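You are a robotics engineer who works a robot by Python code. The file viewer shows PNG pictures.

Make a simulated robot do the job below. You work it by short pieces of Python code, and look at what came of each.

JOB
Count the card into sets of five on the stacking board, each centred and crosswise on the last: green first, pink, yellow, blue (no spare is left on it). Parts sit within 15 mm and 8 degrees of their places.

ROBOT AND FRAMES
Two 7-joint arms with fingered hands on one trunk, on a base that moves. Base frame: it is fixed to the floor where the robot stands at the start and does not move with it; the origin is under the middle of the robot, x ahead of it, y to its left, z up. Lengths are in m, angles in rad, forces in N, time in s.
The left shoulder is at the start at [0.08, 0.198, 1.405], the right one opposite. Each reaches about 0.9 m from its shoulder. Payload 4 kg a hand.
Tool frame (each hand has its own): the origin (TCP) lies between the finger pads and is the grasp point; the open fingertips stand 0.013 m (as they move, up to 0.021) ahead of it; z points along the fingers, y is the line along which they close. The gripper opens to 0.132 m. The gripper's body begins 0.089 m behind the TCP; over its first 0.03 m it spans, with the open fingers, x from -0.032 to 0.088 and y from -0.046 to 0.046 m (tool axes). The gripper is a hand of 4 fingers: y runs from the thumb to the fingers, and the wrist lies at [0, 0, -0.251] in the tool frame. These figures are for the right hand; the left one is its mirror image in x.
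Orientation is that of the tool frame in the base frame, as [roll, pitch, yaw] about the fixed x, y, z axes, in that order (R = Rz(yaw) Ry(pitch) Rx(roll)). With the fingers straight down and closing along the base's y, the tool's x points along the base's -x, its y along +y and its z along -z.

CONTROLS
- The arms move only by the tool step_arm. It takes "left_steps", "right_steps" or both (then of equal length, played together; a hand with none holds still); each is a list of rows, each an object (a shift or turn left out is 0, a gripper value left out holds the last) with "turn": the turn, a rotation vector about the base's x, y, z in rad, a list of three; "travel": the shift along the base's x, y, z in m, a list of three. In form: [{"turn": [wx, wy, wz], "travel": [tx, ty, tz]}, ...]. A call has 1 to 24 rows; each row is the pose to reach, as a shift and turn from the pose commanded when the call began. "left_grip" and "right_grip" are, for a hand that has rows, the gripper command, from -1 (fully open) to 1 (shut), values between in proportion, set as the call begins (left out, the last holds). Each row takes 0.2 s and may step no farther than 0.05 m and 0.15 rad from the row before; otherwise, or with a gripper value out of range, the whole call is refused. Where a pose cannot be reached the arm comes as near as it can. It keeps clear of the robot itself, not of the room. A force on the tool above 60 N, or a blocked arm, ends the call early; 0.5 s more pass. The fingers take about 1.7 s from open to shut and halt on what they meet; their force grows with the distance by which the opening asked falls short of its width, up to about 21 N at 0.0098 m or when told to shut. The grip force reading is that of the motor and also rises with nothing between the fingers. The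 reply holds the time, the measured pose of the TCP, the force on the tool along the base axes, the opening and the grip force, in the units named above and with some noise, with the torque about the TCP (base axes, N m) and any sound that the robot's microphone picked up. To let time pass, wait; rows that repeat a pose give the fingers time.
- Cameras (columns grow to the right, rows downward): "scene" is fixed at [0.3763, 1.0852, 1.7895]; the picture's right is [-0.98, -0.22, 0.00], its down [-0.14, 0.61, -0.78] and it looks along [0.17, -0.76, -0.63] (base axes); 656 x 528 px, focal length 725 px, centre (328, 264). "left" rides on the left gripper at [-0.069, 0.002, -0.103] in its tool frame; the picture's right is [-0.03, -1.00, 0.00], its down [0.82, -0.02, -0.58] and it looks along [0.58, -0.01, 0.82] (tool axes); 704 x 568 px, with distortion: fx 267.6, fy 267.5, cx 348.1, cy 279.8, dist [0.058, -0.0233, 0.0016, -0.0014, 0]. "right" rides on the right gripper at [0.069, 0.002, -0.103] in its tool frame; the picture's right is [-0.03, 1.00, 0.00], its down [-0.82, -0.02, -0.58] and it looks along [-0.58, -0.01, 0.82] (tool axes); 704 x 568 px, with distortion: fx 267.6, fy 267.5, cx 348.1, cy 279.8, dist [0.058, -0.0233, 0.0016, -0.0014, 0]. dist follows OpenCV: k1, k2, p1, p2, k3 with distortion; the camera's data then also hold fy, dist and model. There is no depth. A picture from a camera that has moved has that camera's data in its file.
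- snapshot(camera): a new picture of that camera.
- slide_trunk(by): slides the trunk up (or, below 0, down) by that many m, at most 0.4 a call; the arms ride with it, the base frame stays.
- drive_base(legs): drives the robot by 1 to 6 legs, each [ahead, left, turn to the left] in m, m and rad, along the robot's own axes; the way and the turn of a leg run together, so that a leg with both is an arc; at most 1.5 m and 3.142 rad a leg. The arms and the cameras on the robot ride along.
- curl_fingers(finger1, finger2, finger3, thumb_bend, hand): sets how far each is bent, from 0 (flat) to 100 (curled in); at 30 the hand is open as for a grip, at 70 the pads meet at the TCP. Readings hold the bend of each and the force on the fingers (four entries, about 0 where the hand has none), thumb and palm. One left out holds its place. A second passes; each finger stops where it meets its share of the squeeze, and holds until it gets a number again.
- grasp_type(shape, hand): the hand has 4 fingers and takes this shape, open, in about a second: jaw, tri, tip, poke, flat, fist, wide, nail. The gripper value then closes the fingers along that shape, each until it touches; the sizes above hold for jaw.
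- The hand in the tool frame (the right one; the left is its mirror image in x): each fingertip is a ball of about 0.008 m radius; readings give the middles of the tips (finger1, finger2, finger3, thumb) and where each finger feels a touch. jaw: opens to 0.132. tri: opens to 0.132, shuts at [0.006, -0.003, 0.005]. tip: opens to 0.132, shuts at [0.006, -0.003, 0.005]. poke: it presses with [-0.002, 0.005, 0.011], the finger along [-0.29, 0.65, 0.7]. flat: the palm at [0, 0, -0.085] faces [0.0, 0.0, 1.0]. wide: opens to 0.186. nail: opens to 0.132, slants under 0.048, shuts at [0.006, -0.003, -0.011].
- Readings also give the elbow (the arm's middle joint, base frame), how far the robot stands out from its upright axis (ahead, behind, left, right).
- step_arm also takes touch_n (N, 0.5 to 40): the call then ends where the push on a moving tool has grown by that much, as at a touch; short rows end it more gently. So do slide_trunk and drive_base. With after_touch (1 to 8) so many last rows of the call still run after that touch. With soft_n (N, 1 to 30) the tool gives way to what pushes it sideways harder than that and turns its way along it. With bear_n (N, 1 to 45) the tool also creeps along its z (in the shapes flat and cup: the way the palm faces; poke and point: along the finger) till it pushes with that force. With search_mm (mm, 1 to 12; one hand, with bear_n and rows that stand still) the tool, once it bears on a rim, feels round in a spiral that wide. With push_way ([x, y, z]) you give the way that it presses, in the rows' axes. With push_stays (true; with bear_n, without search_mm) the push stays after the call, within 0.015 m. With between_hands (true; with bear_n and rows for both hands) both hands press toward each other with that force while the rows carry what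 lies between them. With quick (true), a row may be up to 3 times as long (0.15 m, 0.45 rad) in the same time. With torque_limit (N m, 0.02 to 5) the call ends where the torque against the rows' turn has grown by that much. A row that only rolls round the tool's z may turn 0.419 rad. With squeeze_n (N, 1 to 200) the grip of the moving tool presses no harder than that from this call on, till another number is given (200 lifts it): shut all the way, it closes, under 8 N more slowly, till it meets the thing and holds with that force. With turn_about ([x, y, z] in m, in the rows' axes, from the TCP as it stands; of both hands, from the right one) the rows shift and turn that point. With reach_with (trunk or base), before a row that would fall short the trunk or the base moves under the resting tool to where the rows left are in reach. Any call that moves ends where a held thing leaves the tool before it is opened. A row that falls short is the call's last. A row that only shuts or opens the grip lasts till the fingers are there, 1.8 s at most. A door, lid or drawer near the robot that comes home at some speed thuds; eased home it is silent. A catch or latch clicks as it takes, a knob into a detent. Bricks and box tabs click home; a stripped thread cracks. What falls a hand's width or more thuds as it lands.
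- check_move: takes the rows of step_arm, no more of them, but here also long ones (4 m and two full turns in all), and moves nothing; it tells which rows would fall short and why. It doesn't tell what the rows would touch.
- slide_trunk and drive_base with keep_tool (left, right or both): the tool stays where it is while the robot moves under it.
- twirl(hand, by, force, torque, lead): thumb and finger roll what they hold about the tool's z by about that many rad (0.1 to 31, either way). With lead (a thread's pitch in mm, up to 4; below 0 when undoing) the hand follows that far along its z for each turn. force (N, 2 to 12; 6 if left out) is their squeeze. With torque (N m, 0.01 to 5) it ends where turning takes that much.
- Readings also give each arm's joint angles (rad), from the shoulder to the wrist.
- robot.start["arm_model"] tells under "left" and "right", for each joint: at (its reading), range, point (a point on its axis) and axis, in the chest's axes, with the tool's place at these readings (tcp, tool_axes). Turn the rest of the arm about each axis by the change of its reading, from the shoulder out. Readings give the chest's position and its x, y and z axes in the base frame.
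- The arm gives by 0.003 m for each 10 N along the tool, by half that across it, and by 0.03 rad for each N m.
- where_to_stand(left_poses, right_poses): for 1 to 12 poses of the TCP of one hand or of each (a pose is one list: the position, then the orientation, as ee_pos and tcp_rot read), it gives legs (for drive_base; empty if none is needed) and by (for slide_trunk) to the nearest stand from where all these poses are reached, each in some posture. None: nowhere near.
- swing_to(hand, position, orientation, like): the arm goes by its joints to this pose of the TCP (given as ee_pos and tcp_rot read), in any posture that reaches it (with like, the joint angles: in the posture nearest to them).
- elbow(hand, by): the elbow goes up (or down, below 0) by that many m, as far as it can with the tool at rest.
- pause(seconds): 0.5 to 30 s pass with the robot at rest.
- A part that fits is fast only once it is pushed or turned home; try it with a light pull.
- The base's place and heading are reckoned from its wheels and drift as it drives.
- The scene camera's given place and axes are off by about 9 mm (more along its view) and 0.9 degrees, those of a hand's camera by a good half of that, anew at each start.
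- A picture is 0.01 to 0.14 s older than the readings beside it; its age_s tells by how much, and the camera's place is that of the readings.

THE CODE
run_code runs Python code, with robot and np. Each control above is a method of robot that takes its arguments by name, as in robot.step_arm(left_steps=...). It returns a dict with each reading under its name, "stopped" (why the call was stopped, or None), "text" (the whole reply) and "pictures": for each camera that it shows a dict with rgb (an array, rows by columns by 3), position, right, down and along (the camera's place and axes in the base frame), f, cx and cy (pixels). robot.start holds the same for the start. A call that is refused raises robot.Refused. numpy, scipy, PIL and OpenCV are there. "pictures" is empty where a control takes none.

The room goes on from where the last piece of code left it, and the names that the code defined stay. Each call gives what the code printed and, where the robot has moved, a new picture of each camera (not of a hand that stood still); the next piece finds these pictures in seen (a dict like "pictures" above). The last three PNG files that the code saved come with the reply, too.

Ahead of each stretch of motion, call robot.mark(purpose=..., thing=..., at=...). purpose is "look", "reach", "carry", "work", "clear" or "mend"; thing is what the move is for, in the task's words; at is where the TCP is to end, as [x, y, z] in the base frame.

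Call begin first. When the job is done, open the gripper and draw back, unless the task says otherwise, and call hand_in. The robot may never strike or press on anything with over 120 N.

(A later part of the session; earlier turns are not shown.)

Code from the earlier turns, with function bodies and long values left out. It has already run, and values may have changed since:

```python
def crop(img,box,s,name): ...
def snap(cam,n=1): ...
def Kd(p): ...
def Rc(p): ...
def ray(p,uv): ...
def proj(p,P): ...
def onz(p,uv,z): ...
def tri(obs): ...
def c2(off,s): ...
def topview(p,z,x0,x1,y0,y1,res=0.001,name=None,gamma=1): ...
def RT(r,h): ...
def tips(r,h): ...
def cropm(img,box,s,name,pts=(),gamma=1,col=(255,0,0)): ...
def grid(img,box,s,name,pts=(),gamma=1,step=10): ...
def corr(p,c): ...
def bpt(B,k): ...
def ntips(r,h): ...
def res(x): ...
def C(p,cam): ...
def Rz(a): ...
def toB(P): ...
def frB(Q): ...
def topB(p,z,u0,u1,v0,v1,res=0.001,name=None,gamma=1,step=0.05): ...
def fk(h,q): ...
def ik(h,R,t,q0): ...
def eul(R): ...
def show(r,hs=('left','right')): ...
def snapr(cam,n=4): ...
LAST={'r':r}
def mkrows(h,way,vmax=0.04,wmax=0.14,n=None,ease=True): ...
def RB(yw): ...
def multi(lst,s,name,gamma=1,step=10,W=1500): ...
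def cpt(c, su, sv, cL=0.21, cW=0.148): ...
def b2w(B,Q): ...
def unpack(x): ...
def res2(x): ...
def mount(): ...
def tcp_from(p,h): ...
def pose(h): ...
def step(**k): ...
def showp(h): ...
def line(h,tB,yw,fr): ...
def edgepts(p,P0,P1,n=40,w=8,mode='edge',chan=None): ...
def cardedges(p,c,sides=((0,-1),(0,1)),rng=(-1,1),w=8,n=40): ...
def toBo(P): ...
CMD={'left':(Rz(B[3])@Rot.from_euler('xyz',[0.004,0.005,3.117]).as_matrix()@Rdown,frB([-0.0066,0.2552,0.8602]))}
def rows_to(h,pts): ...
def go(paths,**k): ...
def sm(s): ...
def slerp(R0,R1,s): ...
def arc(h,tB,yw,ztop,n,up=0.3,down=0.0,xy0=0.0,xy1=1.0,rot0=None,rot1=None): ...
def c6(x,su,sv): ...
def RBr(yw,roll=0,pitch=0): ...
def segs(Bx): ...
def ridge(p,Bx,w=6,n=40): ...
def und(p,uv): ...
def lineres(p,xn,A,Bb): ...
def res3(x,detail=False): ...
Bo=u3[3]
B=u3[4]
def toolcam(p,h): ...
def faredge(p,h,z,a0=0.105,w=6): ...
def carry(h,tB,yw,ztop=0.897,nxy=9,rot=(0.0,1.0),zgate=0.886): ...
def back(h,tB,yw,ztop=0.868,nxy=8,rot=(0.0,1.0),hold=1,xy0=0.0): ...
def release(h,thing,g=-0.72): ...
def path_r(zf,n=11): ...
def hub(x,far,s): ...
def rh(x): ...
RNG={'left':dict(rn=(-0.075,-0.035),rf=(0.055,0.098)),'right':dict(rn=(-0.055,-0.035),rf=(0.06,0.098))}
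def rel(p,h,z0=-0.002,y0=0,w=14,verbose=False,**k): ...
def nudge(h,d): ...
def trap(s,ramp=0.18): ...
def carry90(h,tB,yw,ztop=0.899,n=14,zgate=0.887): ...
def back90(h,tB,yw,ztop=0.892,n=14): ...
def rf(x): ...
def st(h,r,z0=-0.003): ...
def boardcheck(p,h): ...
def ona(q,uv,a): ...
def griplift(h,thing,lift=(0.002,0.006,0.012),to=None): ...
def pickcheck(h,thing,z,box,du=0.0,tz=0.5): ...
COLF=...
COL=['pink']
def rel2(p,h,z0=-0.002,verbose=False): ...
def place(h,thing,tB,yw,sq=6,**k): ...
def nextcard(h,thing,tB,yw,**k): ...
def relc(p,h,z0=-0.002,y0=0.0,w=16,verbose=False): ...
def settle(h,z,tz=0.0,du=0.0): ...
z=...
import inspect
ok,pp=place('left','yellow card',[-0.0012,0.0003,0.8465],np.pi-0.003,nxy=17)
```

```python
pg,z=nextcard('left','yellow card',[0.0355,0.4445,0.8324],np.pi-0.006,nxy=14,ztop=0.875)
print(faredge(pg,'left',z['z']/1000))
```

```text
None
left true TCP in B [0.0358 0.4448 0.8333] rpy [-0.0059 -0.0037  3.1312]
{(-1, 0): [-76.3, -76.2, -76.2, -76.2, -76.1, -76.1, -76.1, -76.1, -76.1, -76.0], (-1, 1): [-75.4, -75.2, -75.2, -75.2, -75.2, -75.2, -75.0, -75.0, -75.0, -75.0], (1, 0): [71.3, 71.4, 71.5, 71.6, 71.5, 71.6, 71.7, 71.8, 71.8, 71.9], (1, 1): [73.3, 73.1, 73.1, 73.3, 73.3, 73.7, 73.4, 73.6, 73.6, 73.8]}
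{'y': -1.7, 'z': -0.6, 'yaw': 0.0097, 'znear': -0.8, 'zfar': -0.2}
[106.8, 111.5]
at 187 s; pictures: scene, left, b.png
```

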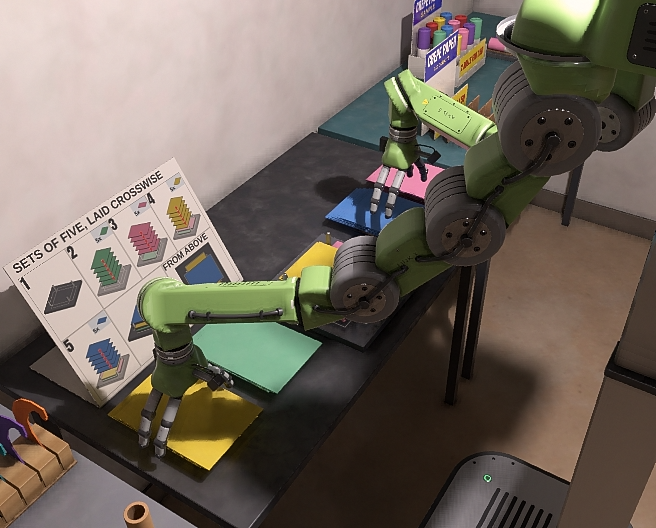

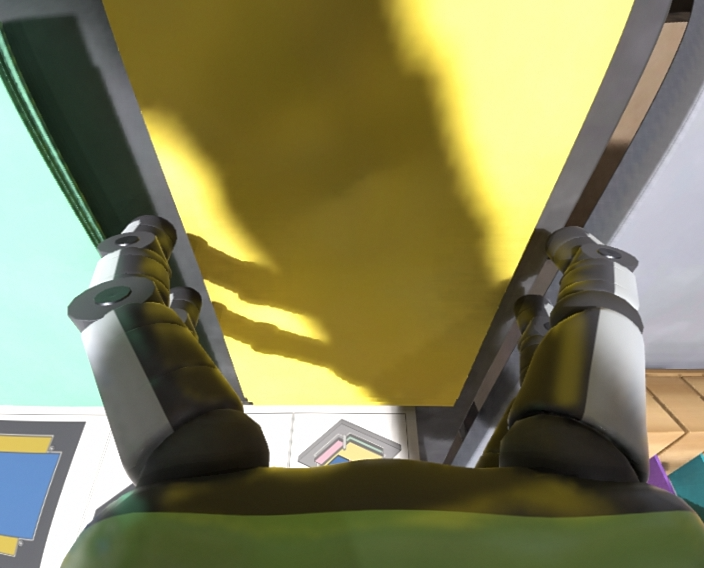

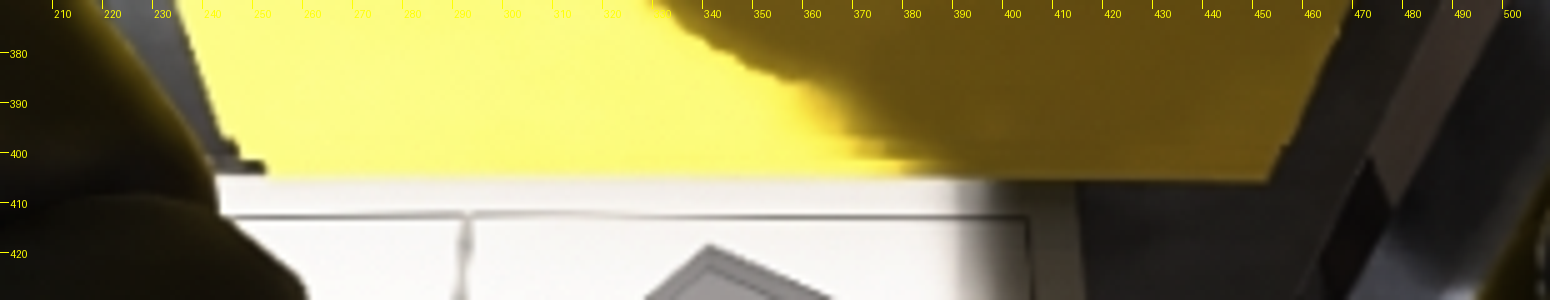

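```python
p0,p1=pickcheck('left','yellow card',z,(140,420,240,485),tz=0)
if p1: 
    z1=rel2(p1,'left',0.0); print(z1, faredge(p1,'left',z1['z']/1000))
```

```text
t 188.1 gap 0.145 gf 2.8 ff [3.8 2.3 3.6 2.2] tips y,z 81.1 1.2 {'y': 0.1, 'z': -1.1, 'yaw': 0.0058, 'znear': -1.4, 'zfar': -0.8} None
F [0.7, -1.0, 1.1]
t 189.0 gap 0.1441 gf 2.7 ff [3.2 1.9 3.2 2.1] tips y,z 80.6 2.1 {'y': -0.1, 'z': -2.1, 'yaw': 0.0051, 'znear': -2.7, 'zfar': -1.2} None
[111.9, 105.8]
{'y': -0.1, 'z': -2.1, 'yaw': 0.0051, 'znear': -2.7, 'zfar': -1.2} [111.9, 105.8]
at 189 s; pictures: scene, left, a.png, b.png
```

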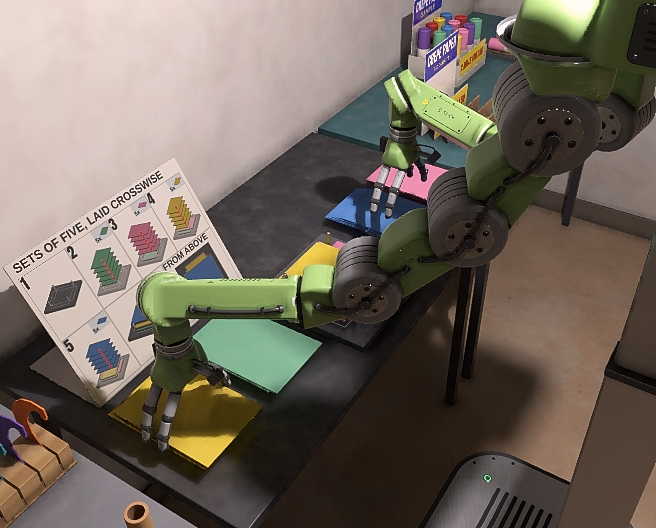

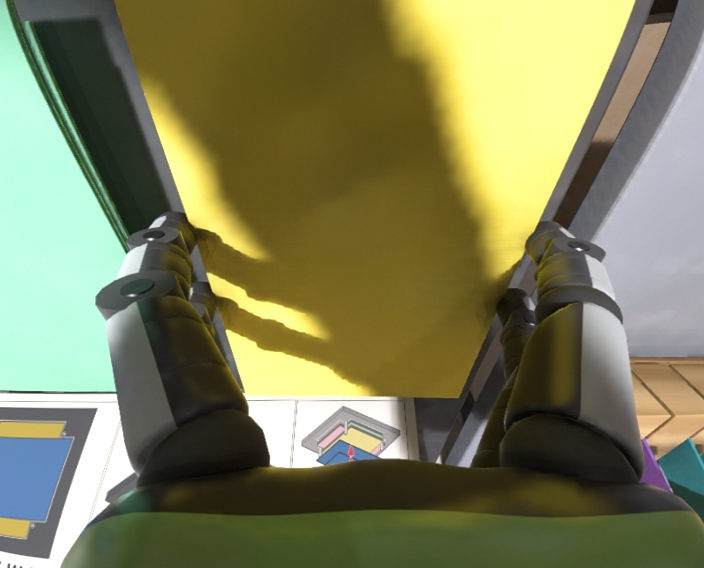

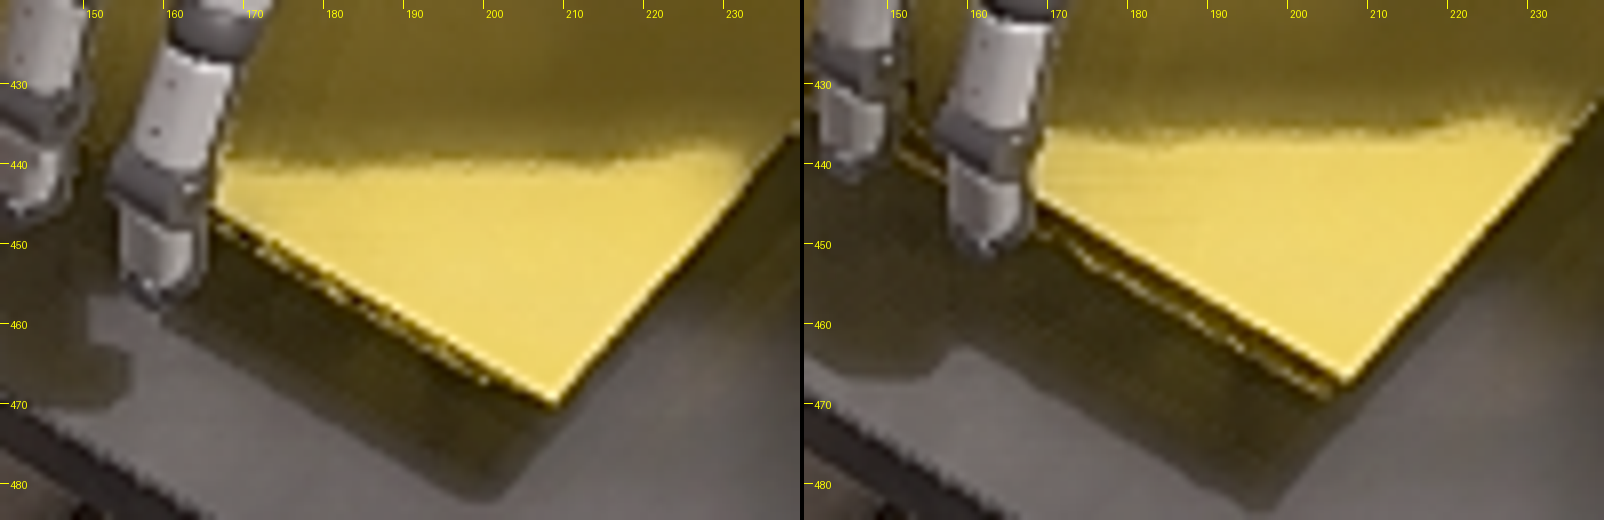

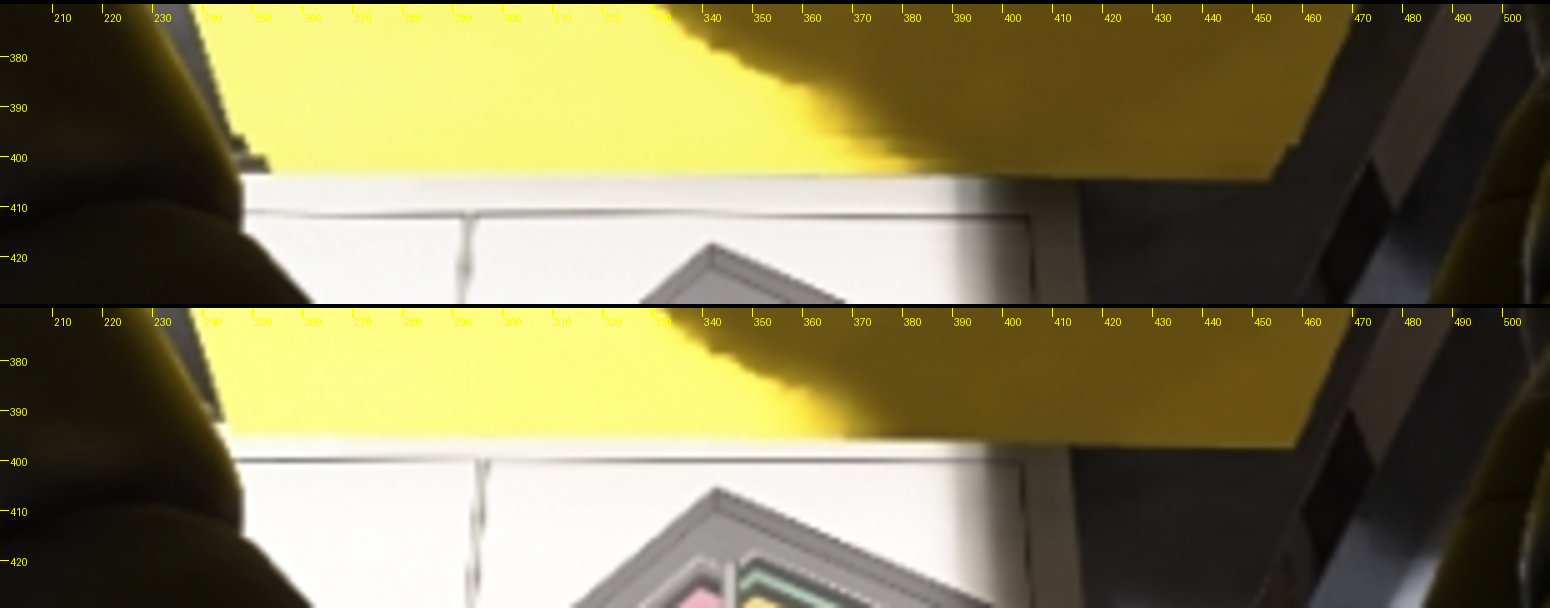

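```python
ok,pp=place('left','yellow card',[-0.0008,0.0006,0.8472],np.pi-0.003,nxy=17)
print(ok)
```

```text
t 194.4 gap 0.1438 gf 5.5 ff [6.  4.  5.  5.1] tips y,z 80.1 1.8 {'y': -0.5, 'z': -3.5, 'yaw': 0.0028, 'znear': -3.5, 'zfar': -3.5} None
F [0.7, -0.3, 1.3]
left true TCP in B [-0.0007 -0.0006  0.8474] rpy [-0.0043 -0.0032  3.1311]
lies {'y': -0.8, 'z': -5.1, 'yaw': 0.0037, 'znear': -5.2, 'zfar': -4.8}
True
at 196 s; pictures: scene, left
```

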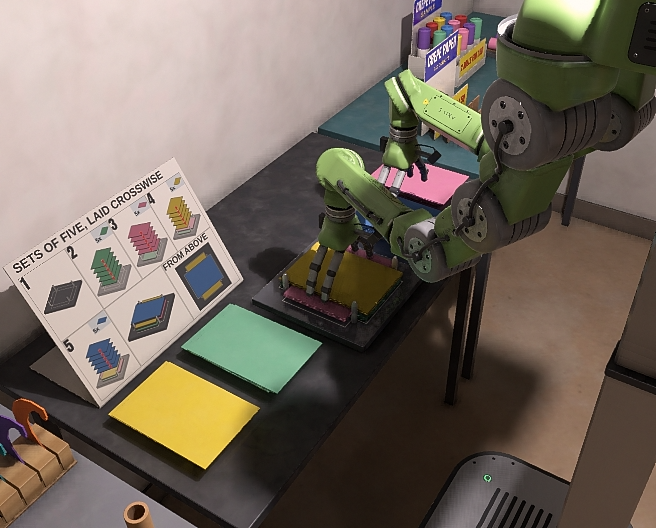

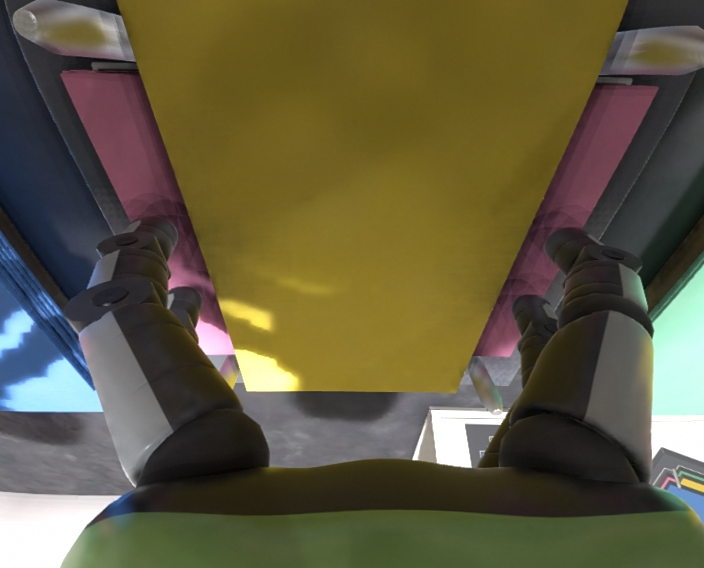

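```python
pg,z=nextcard('left','yellow card',[0.0440,0.4450,0.8304],np.pi-0.006,nxy=14,ztop=0.877)
print(faredge(pg,'left',z['z']/1000))
```

```text
None
left true TCP in B [0.0436 0.4434 0.8318] rpy [-0.0039 -0.0033  3.1311]
{(-1, 0): [-75.5, -75.4, -75.3, -75.3, -75.4, -75.4, -75.4, -75.4, -75.3, -75.3], (-1, 1): [-74.8, -74.7, -74.5, -74.5, -74.7, -74.7, -74.5, -74.5, -74.5, -74.5], (1, 0): [72.1, 72.1, 72.2, 72.2, 72.3, 72.3, 72.4, 72.5, 72.5, 72.6], (1, 1): [73.6, 73.8, 73.7, 73.8, 73.9, 74.1, 73.9, 74.1, 73.9, 74.3]}
{'y': -1.0, 'z': -1.5, 'yaw': 0.0088, 'znear': -1.7, 'zfar': -1.2}
[111.6, 107.4]
at 200 s; pictures: scene, left, b.png
```

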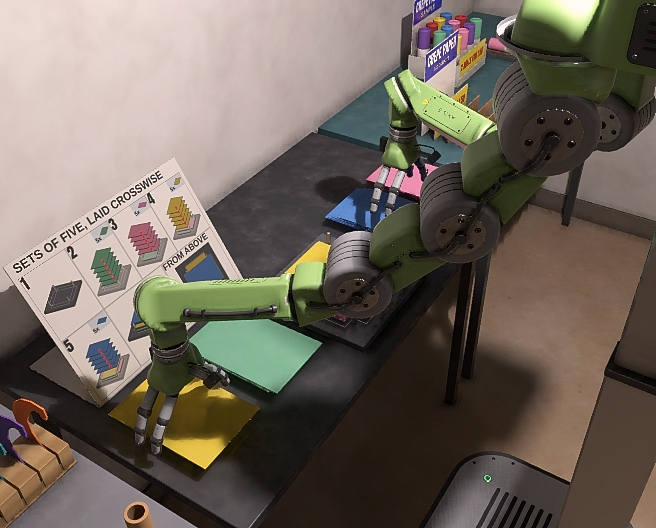

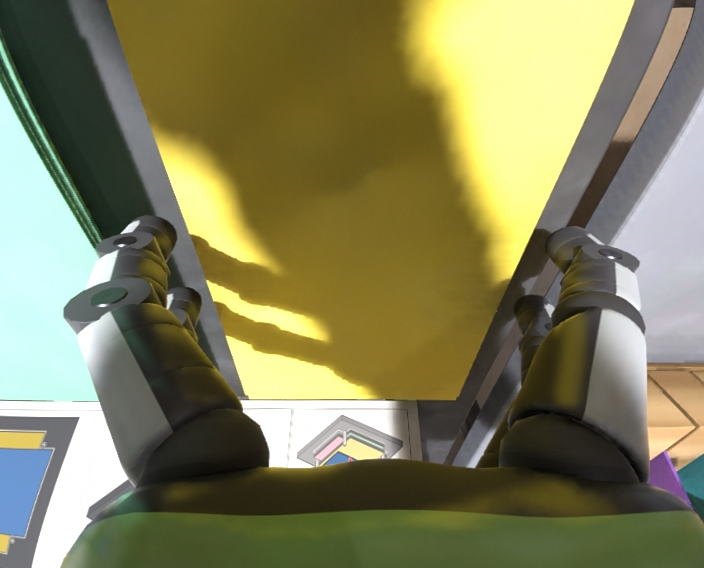

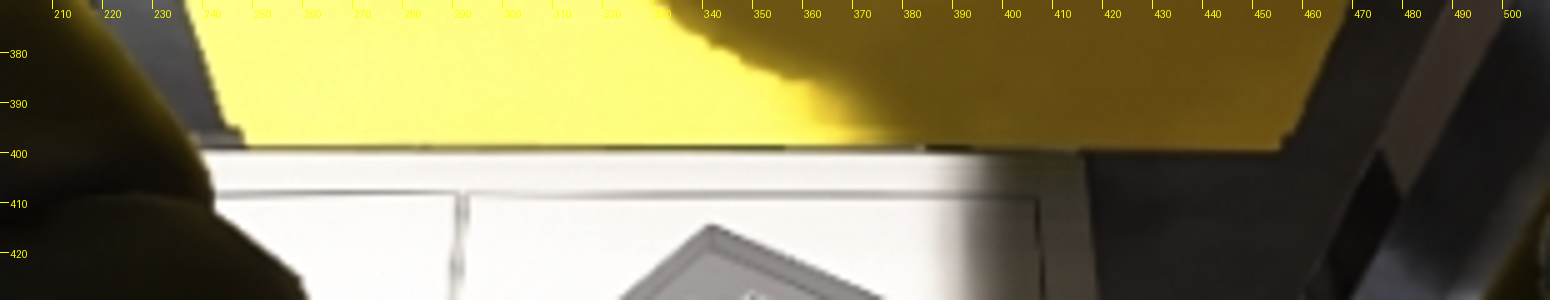

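```python
p0,p1=pickcheck('left','yellow card',z,(140,420,240,485),tz=0)
if p1: 
    z1=rel2(p1,'left',0.0); print(z1, faredge(p1,'left',z1['z']/1000))
```

```text
t 201.0 gap 0.1483 gf 3.3 ff [1.8 1.5 1.4 1.1] tips y,z 81.0 1.0 {'y': 0.5, 'z': -1.6, 'yaw': 0.0084, 'znear': -1.8, 'zfar': -1.3} None
F [-0.9, -0.6, -1.1]
t 202.0 gap 0.1486 gf 2.9 ff [1.6 1.  1.3 1.4] tips y,z 80.9 0.9 {'y': 0.2, 'z': -1.9, 'yaw': 0.0076, 'znear': -1.4, 'zfar': -2.6} None
[107.7, 100.9]
{'y': 0.2, 'z': -1.9, 'yaw': 0.0076, 'znear': -1.4, 'zfar': -2.6} [107.7, 100.9]
at 202 s; pictures: scene, left, a.png, b.png
```

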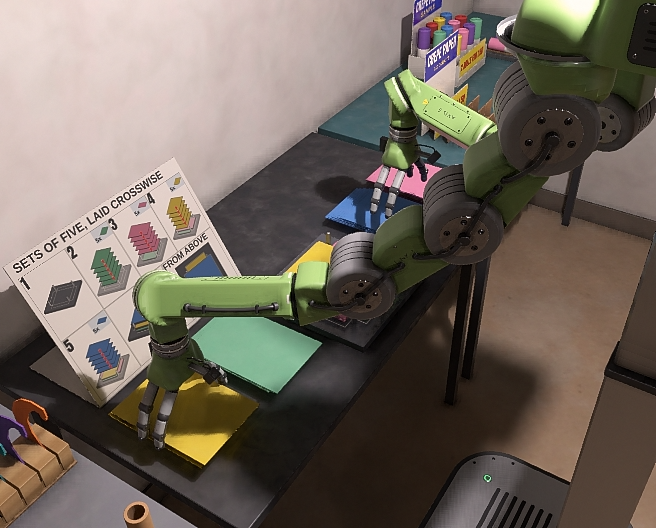

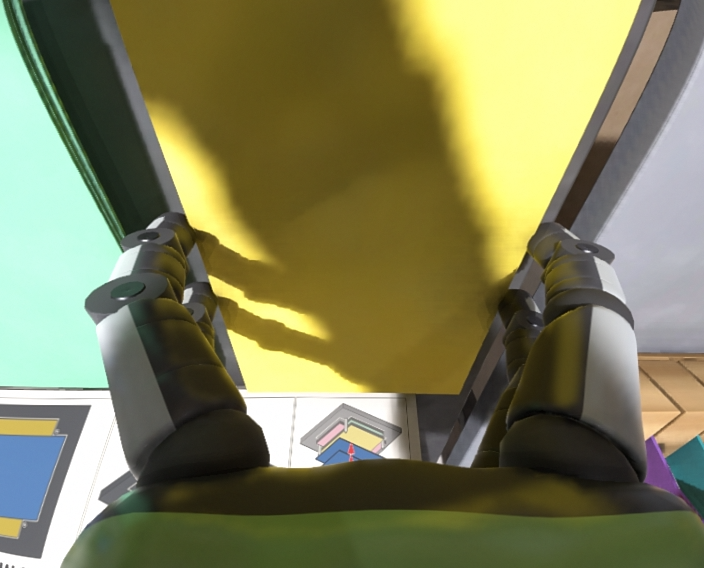

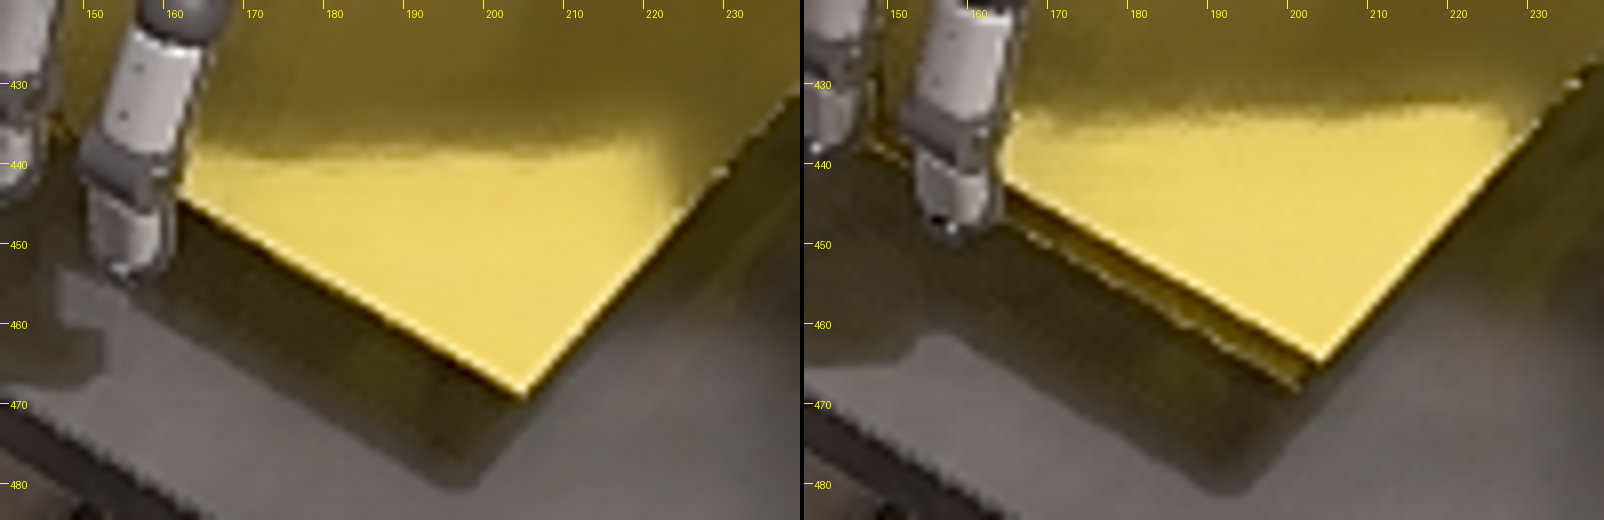

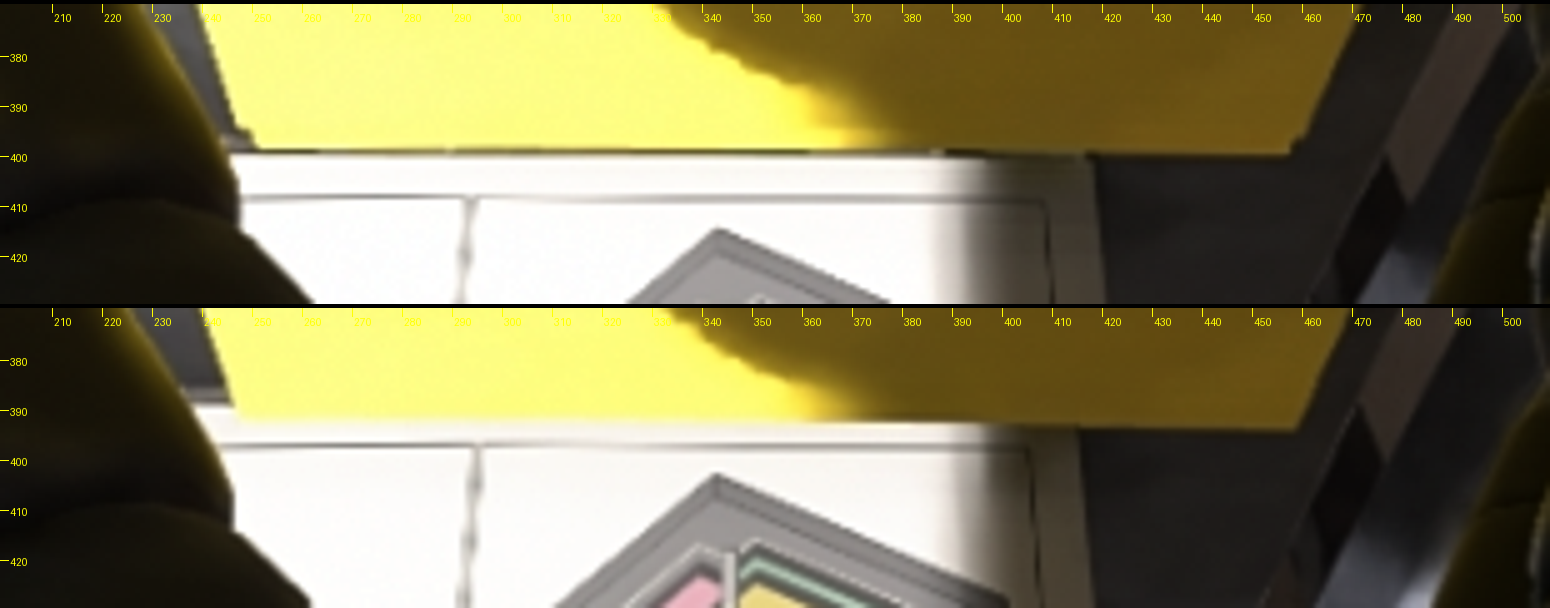

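```python
q,F=toolcam(p1,'left')
for uv in [(247,391.7),(459,394)]:
    print([np.round(onz(q,np.array(uv,float),zz)*1000,1) for zz in (-0.0026,-0.002)])
```

```text
[array([103.3, -72.9,  -2.6]), array([102.4, -72.5,  -2. ])]
[array([101.9,  75. ,  -2.6]), array([100.9,  74.5,  -2. ])]
at 202 s; pictures: none, as the robot has not moved
```

```python
ok,pp=place('left','yellow card',[0.002,0.0006,0.8487],np.pi-0.002,nxy=17)
print(ok)
```

```text
t 207.2 gap 0.1486 gf 5.8 ff [3.7 3.2 3.3 3.4] tips y,z 80.2 1.4 {'y': -0.3, 'z': -3.1, 'yaw': 0.0065, 'znear': -3.5, 'zfar': -2.5} None
F [0.3, -0.7, -0.6]
left true TCP in B [ 0.0021 -0.0002  0.8479] rpy [-0.0054 -0.0013  3.1414]
lies {'y': -0.3, 'z': -4.4, 'yaw': 0.0039, 'znear': -4.6, 'zfar': -4.1}
True
at 209 s; pictures: scene, left
```

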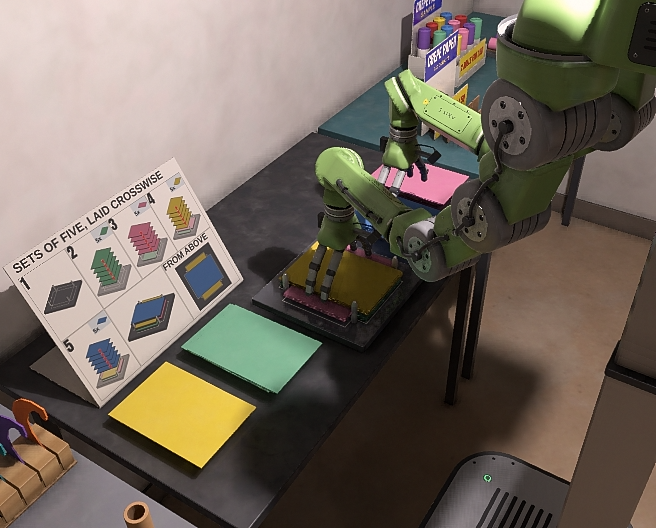

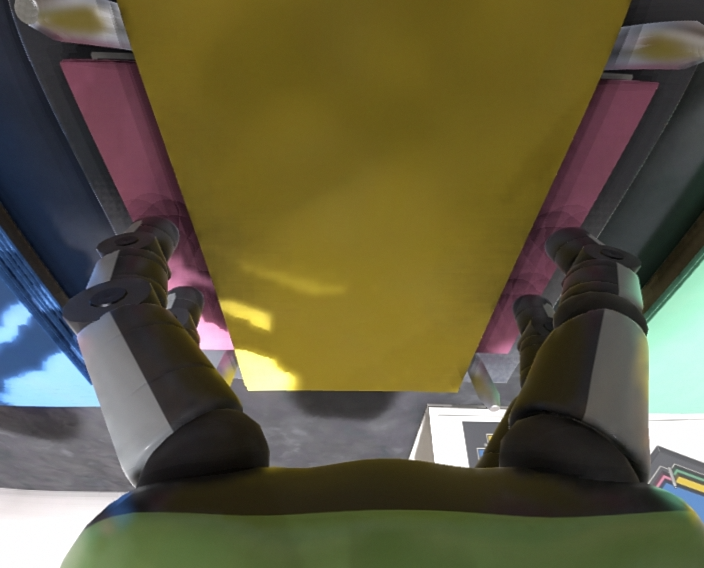

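```python
COL[0]='blue'
print(COLF.keys(), RNG)
showp('right')
pb=snapr('right',4)
z=relc(pb,'right',-0.06,0.003,10,True); print(z)
z=relc(pb,'right',z['z']/1000,z['y']/1000,6,True); print(z)
from PIL import Image
Image.fromarray(pb['rgb']).resize((1408,1136),Image.LANCZOS).save('a.png')
grid(pb['rgb'],(220,320,490,380),6,'b.png',(),1.0)
```

```text
dict_keys(['pink', 'yellow', 'blue', 'green']) {'left': {'rn': (-0.075, -0.035), 'rf': (0.055, 0.098)}, 'right': {'rn': (-0.055, -0.035), 'rf': (0.06, 0.098)}}
right true TCP in B [-0.0008 -0.2584  0.8993] rpy [0.0024 0.0013 0.0032]
{(-1, 0): [-70.1, -70.1, -70.1, -70.2, -70.2, -70.3, -70.3, -70.4, -70.5, -70.4], (-1, 1): [-72.2, -72.4, -72.5, -72.5, -72.7, -72.7, -72.7, -72.9, -73.0, -73.0], (1, 0): [79.1, 79.0, 79.0, 79.0, 78.9, 79.0, 78.9, 78.9, 78.9, 78.9], (1, 1): [77.5, 77.5, 77.5, 77.5, 77.6, 77.4, 77.2, 77.4, 77.2, 77.2]}
{'y': 3.6, 'z': -58.5, 'yaw': -0.0159, 'znear': -58.8, 'zfar': -57.9}
{(-1, 0): [-69.4, -69.4, -69.4, -69.5, -69.5, -69.6, -69.6, -69.7, -69.8, -69.7], (-1, 1): [-71.6, -71.6, -71.7, -71.9, -71.9, -72.1, -72.1, -72.1, -72.3, -72.4], (1, 0): [78.3, 78.4, 78.2, 78.2, 78.2, 78.2, 78.1, 78.1, 78.1, 78.1], (1, 1): [76.7, 76.7, 76.7, 76.7, 76.7, 76.5, 76.5, 76.5, 76.4, 76.4]}
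{'y': 3.6, 'z': -58.5, 'yaw': -0.0163, 'znear': -58.8, 'zfar': -57.9}
at 209 s; pictures: a.png, b.png
```

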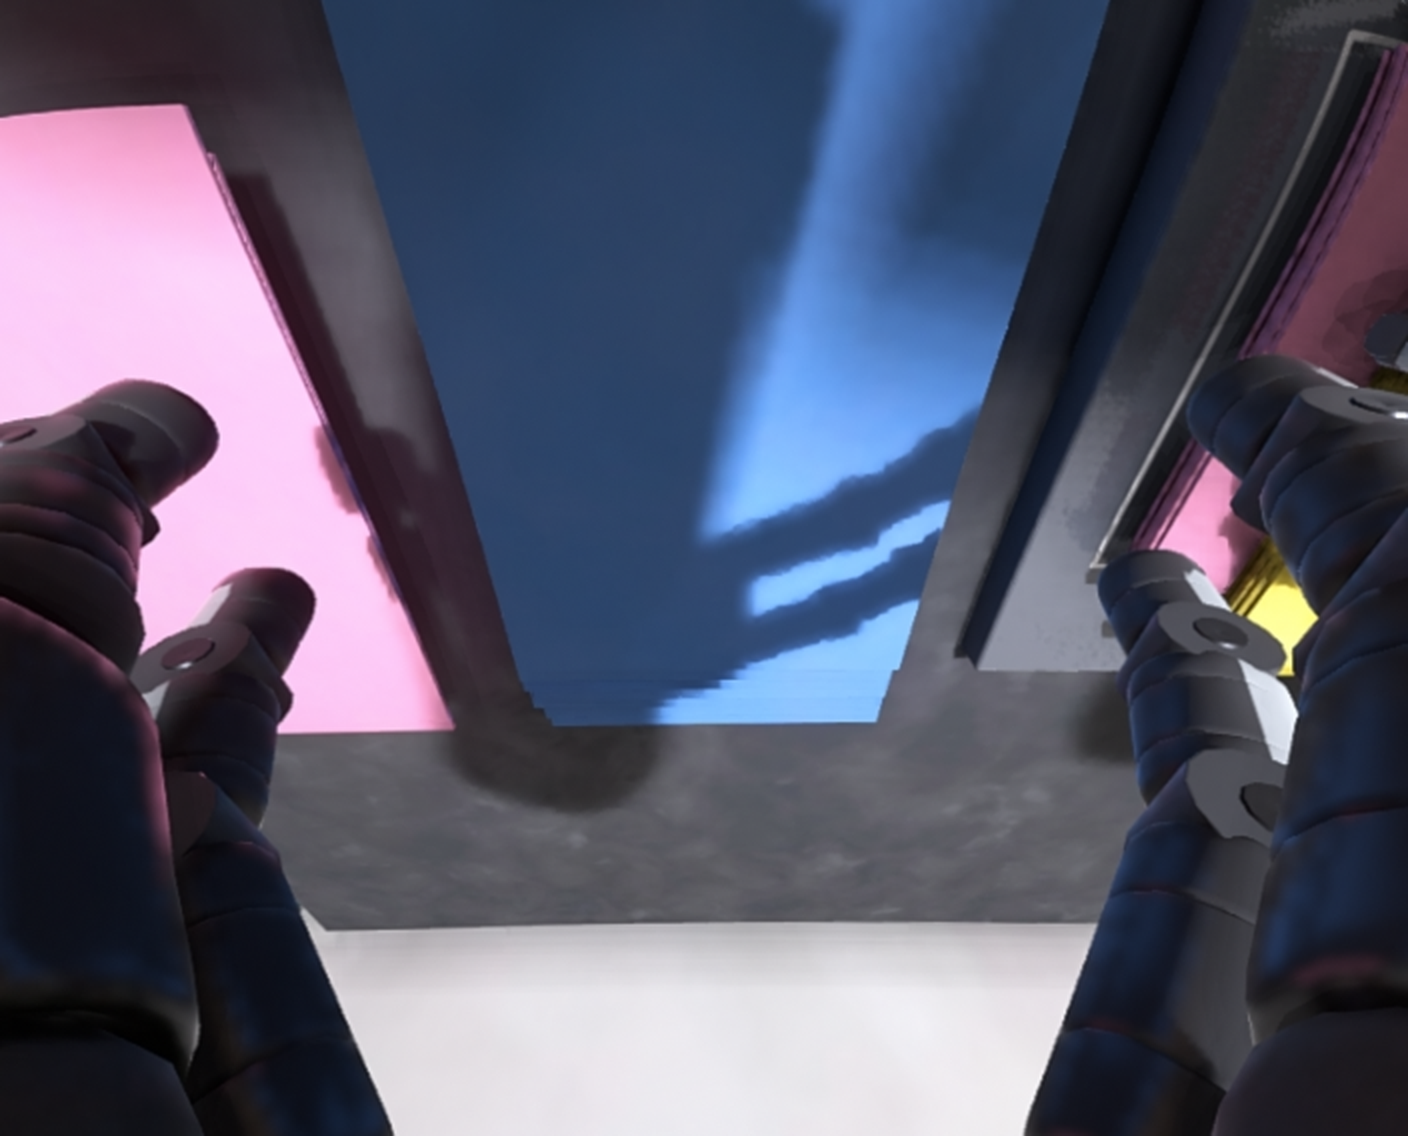

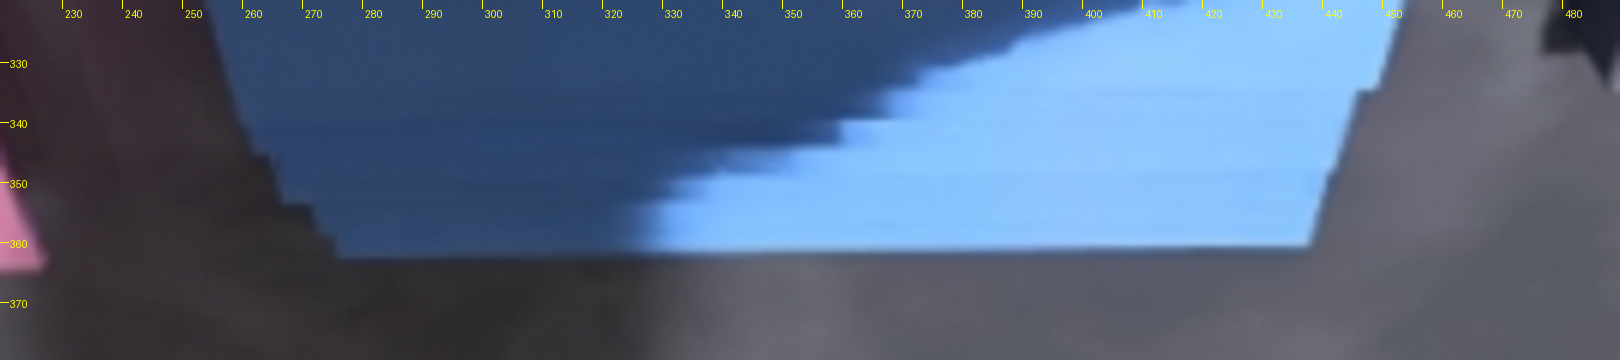

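```python
q,F=toolcam(pb,'right')
for zz in (-0.0585,-0.0595,-0.0605): print(np.round(onz(q,np.array([449.3,334.6]),zz)*1000,1))
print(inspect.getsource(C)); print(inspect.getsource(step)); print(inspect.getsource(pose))
r=LAST[0] if 'LAST' in globals() else None
print([k for k in robot.start.keys()])
```

```text
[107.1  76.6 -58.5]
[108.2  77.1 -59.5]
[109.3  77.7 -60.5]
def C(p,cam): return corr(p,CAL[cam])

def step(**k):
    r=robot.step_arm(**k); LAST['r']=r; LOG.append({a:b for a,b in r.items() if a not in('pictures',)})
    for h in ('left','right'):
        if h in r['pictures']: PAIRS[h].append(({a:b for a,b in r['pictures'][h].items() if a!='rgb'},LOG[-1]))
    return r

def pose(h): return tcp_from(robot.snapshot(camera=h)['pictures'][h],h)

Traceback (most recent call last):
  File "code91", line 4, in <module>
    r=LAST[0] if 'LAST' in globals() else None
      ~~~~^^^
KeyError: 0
at 209 s; pictures: none, as the robot has not moved
```

```python
r=LAST['r']; print({k:v for k,v in r.items() if k not in('pictures','text')})
print({k:v for k,v in robot.start.items() if 'ee_pos' in k or 'tcp_rot' in k or 'elbow' in k})
sc=C(robot.snapshot(camera='scene')['pictures']['scene'],'scene')
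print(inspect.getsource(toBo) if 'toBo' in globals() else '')
print('frBo' in globals(), Bo, B)
```

```text
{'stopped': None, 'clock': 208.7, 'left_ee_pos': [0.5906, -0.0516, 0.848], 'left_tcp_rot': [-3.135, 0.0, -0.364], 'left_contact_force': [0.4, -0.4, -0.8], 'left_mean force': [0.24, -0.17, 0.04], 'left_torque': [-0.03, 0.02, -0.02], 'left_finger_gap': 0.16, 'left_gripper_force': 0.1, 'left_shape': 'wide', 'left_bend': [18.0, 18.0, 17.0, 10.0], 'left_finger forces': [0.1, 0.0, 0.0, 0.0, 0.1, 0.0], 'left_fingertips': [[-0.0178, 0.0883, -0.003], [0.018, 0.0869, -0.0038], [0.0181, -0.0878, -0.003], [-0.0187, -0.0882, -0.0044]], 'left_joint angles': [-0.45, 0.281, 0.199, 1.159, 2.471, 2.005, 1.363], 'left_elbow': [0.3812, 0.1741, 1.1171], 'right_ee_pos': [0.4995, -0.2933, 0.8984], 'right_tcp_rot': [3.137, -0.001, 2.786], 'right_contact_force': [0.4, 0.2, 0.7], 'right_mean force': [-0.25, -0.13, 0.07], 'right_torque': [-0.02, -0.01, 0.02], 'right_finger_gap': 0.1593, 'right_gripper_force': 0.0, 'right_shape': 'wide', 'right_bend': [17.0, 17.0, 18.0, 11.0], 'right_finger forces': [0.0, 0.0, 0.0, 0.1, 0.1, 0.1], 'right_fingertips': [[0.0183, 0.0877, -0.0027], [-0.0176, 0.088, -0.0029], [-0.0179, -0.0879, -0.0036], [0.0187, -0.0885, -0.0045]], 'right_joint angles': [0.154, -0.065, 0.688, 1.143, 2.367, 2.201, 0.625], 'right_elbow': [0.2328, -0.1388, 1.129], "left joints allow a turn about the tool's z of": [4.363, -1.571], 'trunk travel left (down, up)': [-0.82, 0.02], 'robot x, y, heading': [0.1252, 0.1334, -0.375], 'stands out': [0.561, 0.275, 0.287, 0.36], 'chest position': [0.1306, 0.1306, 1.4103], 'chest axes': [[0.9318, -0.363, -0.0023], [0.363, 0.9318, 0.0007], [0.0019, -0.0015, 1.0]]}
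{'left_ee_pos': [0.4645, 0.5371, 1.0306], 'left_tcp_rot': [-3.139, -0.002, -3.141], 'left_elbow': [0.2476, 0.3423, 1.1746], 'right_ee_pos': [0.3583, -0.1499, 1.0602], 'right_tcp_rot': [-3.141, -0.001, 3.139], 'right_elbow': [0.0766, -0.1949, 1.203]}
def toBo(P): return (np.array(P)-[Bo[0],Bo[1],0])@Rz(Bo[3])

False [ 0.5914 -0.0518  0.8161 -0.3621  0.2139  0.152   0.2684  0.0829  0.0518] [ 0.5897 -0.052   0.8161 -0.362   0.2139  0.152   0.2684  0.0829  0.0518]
at 209 s; pictures: none, as the robot has not moved
```

```python
print(toB(np.array(r['left_elbow'])))
for P in [(0,0,0.84),(-0.105,0.074,.84),(0,-.253,.84),(-0.13,0.45,1.18),(-0.13,0.45,0.93),(-0.13,0.55,1.18),(-0.13,0.55,0.93),(-0.33,0.30,1.05),(-0.36,0.36,1.05),(0.04,0.444,1.08),(-0.2,0.27,1.1)]:
    print(P, np.round(proj(sc,np.array([frB(P)]))[0]))
def leftout(tB,n=12):
    R0,t0=CMD['left']; a=toB(t0); b=np.array(tB,float); pts=[(a+[0,0,0.009],R0)]; z1=a[2]+0.009
    for i in range(1,n+1):
        s=i/n; p=a+(b-a)*sm((s-0.06)/0.94); p[2]=z1+(b[2]-z1)*np.sin(np.pi/2*min(1,s/0.6)); pts.append((p,R0))
    return pts
pl=leftout([-0.12,0.50,0.96],17)
for p,_ in pl: print(np.round(p,4))
R0,t0=CMD['right']; a=toB(t0); b=np.array([0.0012,-0.2512,0.8413]); R1=RBr(-0.009)
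n=len(pl); pr=[]
for i in range(1,n+1):
    s=max(0,(i-(n-7))/7); p=a+(b-a)*sm(s); p[:2]=(a+(b-a)*sm(min(1,s*1.5)))[:2]; pr.append((p,slerp(R0,R1,sm(min(1,s*1.5)))))
print(robot.check_move(left_steps=rows_to('left',pl),right_steps=rows_to('right',pr))['text'])
```

```text
[-0.2751  0.1376  1.1171]
(0, 0, 0.84) [341. 275.]
(-0.105, 0.074, 0.84) [367. 314.]
(0, -0.253, 0.84) [398. 216.]
(-0.13, 0.45, 1.18) [246. 295.]
(-0.13, 0.45, 0.93) [260. 417.]
(-0.13, 0.55, 1.18) [197. 341.]
(-0.13, 0.55, 0.93) [219. 464.]
(-0.33, 0.3, 1.05) [426. 352.]
(-0.36, 0.36, 1.05) [426. 387.]
(0.04, 0.444, 1.08) [165. 304.]
(-0.2, 0.27, 1.1) [360. 284.]
[0.002  0.0006 0.8577]
[0.002  0.0006 0.8734]
[0.0007 0.006  0.8887]
[-0.0032  0.0217  0.9033]
[-0.0091  0.0462  0.9168]
[-0.0169  0.0781  0.9289]
[-0.0262  0.1159  0.9393]
[-0.0365  0.1581  0.9478]
[-0.0475  0.2032  0.9542]
[-0.0589  0.2498  0.9583]
[-0.0703  0.2965  0.96  ]
[-0.0813  0.3417  0.96  ]
[-0.0916  0.3839  0.96  ]
[-0.1009  0.4218  0.96  ]
[-0.1087  0.4538  0.96  ]
[-0.1147  0.4785  0.96  ]
[-0.1186  0.4944  0.96  ]
[-0.12  0.5   0.96]
every row is in reach
left fingertips at the last pose, as now bent (base frame): [[0.605, 0.382, 0.963], [0.639, 0.37, 0.963], [0.702, 0.534, 0.964], [0.667, 0.547, 0.965]]
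right fingertips at the last pose, as now bent (base frame): [[0.516, -0.2, 0.844], [0.549, -0.213, 0.844], [0.486, -0.377, 0.845], [0.452, -0.364, 0.845]]
at 209 s; pictures: scene
```

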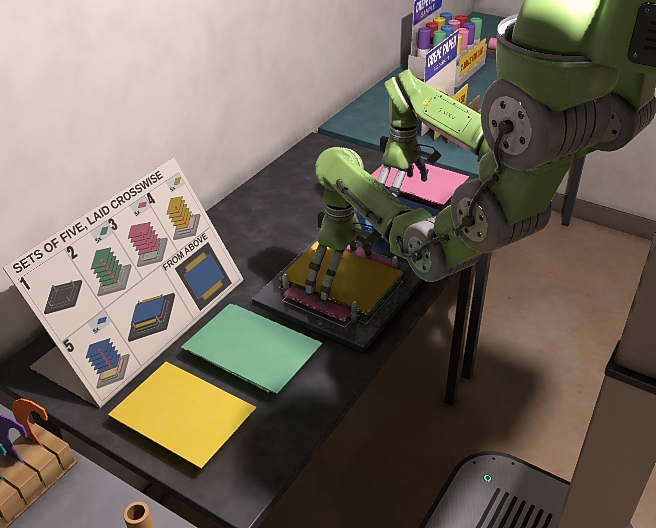

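```python
pl=leftout([-0.12,0.50,0.935],16)
R0,t0=CMD['right']; a=toB(t0); b=np.array([0.0018,-0.2512,0.8413]); R1=RBr(-0.009)
n=len(pl); pr=[]
for i in range(1,n+1):
    s=max(0,(i-(n-9))/9); p=a+(b-a)*sm(s); p[:2]=(a+(b-a)*sm(min(1,s*1.5)))[:2]; pr.append((p,slerp(R0,R1,sm(min(1,s*1.5)))))
txt=robot.check_move(left_steps=rows_to('left',pl),right_steps=rows_to('right',pr))['text']; assert 'every row' in txt,txt
robot.mark(purpose='reach',thing='blue card',at=[float(x) for x in frB(b)])
r=go({'left':pl,'right':pr}); print(r['stopped']); showp('right')
pg=snapr('right',3); z=rel2(pg,'right',0.0,True); print(z); grid(pg['rgb'],(200,380,510,440),5,'b.png',(),1.0)
```

```text
Traceback (most recent call last):
  File "code94", line 8, in <module>
    r=go({'left':pl,'right':pr}); print(r['stopped']); showp('right')
  File "code22", line 10, in go
    a={h+'_steps':rows_to(h,p) for h,p in paths.items()}; r=step(**a,**k)
                                                            ~~~~^^^^^^^^^
  File "code17", line 18, in step
    r=robot.step_arm(**k); LAST['r']=r; LOG.append({a:b for a,b in r.items() if a not in('pictures',)})
Refused: row 9 steps farther than a row can; nothing moved
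at 209 s; pictures: scene
```

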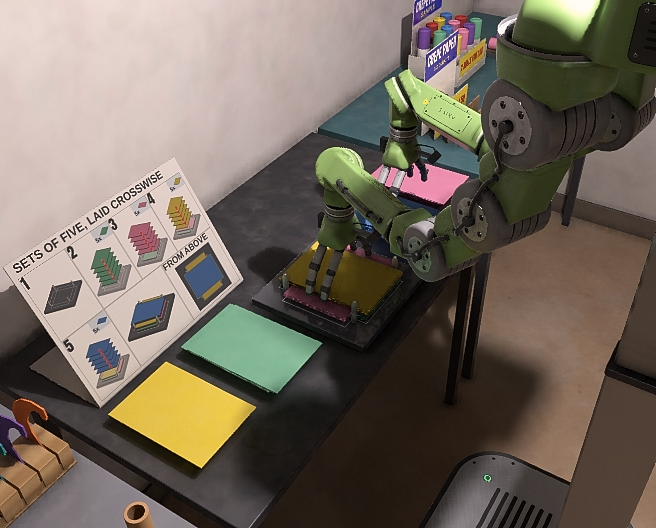

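```python
pl=leftout([-0.12,0.50,0.935],17)
print(max(np.linalg.norm(pl[i+1][0]-pl[i][0]) for i in range(len(pl)-1)))
n=len(pl); pr=[]
for i in range(1,n+1):
    s=max(0,(i-(n-9))/9); p=a+(b-a)*sm(s); p[:2]=(a+(b-a)*sm(min(1,s*1.5)))[:2]; pr.append((p,slerp(R0,R1,sm(min(1,s*1.5)))))
txt=robot.check_move(left_steps=rows_to('left',pl),right_steps=rows_to('right',pr))['text']; assert 'every row' in txt,txt
robot.mark(purpose='reach',thing='blue card',at=[float(x) for x in frB(b)])
r=go({'left':pl,'right':pr}); print(r['stopped']); showp('right')
pg=snapr('right',3); z=rel2(pg,'right',0.0,True); print(z); grid(pg['rgb'],(200,380,510,440),5,'b.png',(),1.0)
```

```text
0.048094874290342704
None
right true TCP in B [ 0.0014 -0.253   0.8416] rpy [-0.0047 -0.0002 -0.0045]
{(-1, 0): [-74.4, -74.4, -74.4, -74.3, -74.5, -74.5, -74.4, -74.5, -74.5, -74.5], (-1, 1): [-75.2, -75.2, -75.4, -75.4, -75.4, -75.4, -75.6, -75.6, -75.7, -75.6], (1, 0): [73.5, 73.6, 73.4, 73.5, 73.4, 73.5, 73.4, 73.4, 73.4, 73.4], (1, 1): [73.1, 67.6, 72.6, 72.6, 71.2, 72.3, 72.3, 73.0, 72.9, 72.9]}
{'y': -0.8, 'z': -0.5, 'yaw': -0.007, 'znear': -0.6, 'zfar': -0.5}
at 214 s; pictures: scene, right, left, b.png
```

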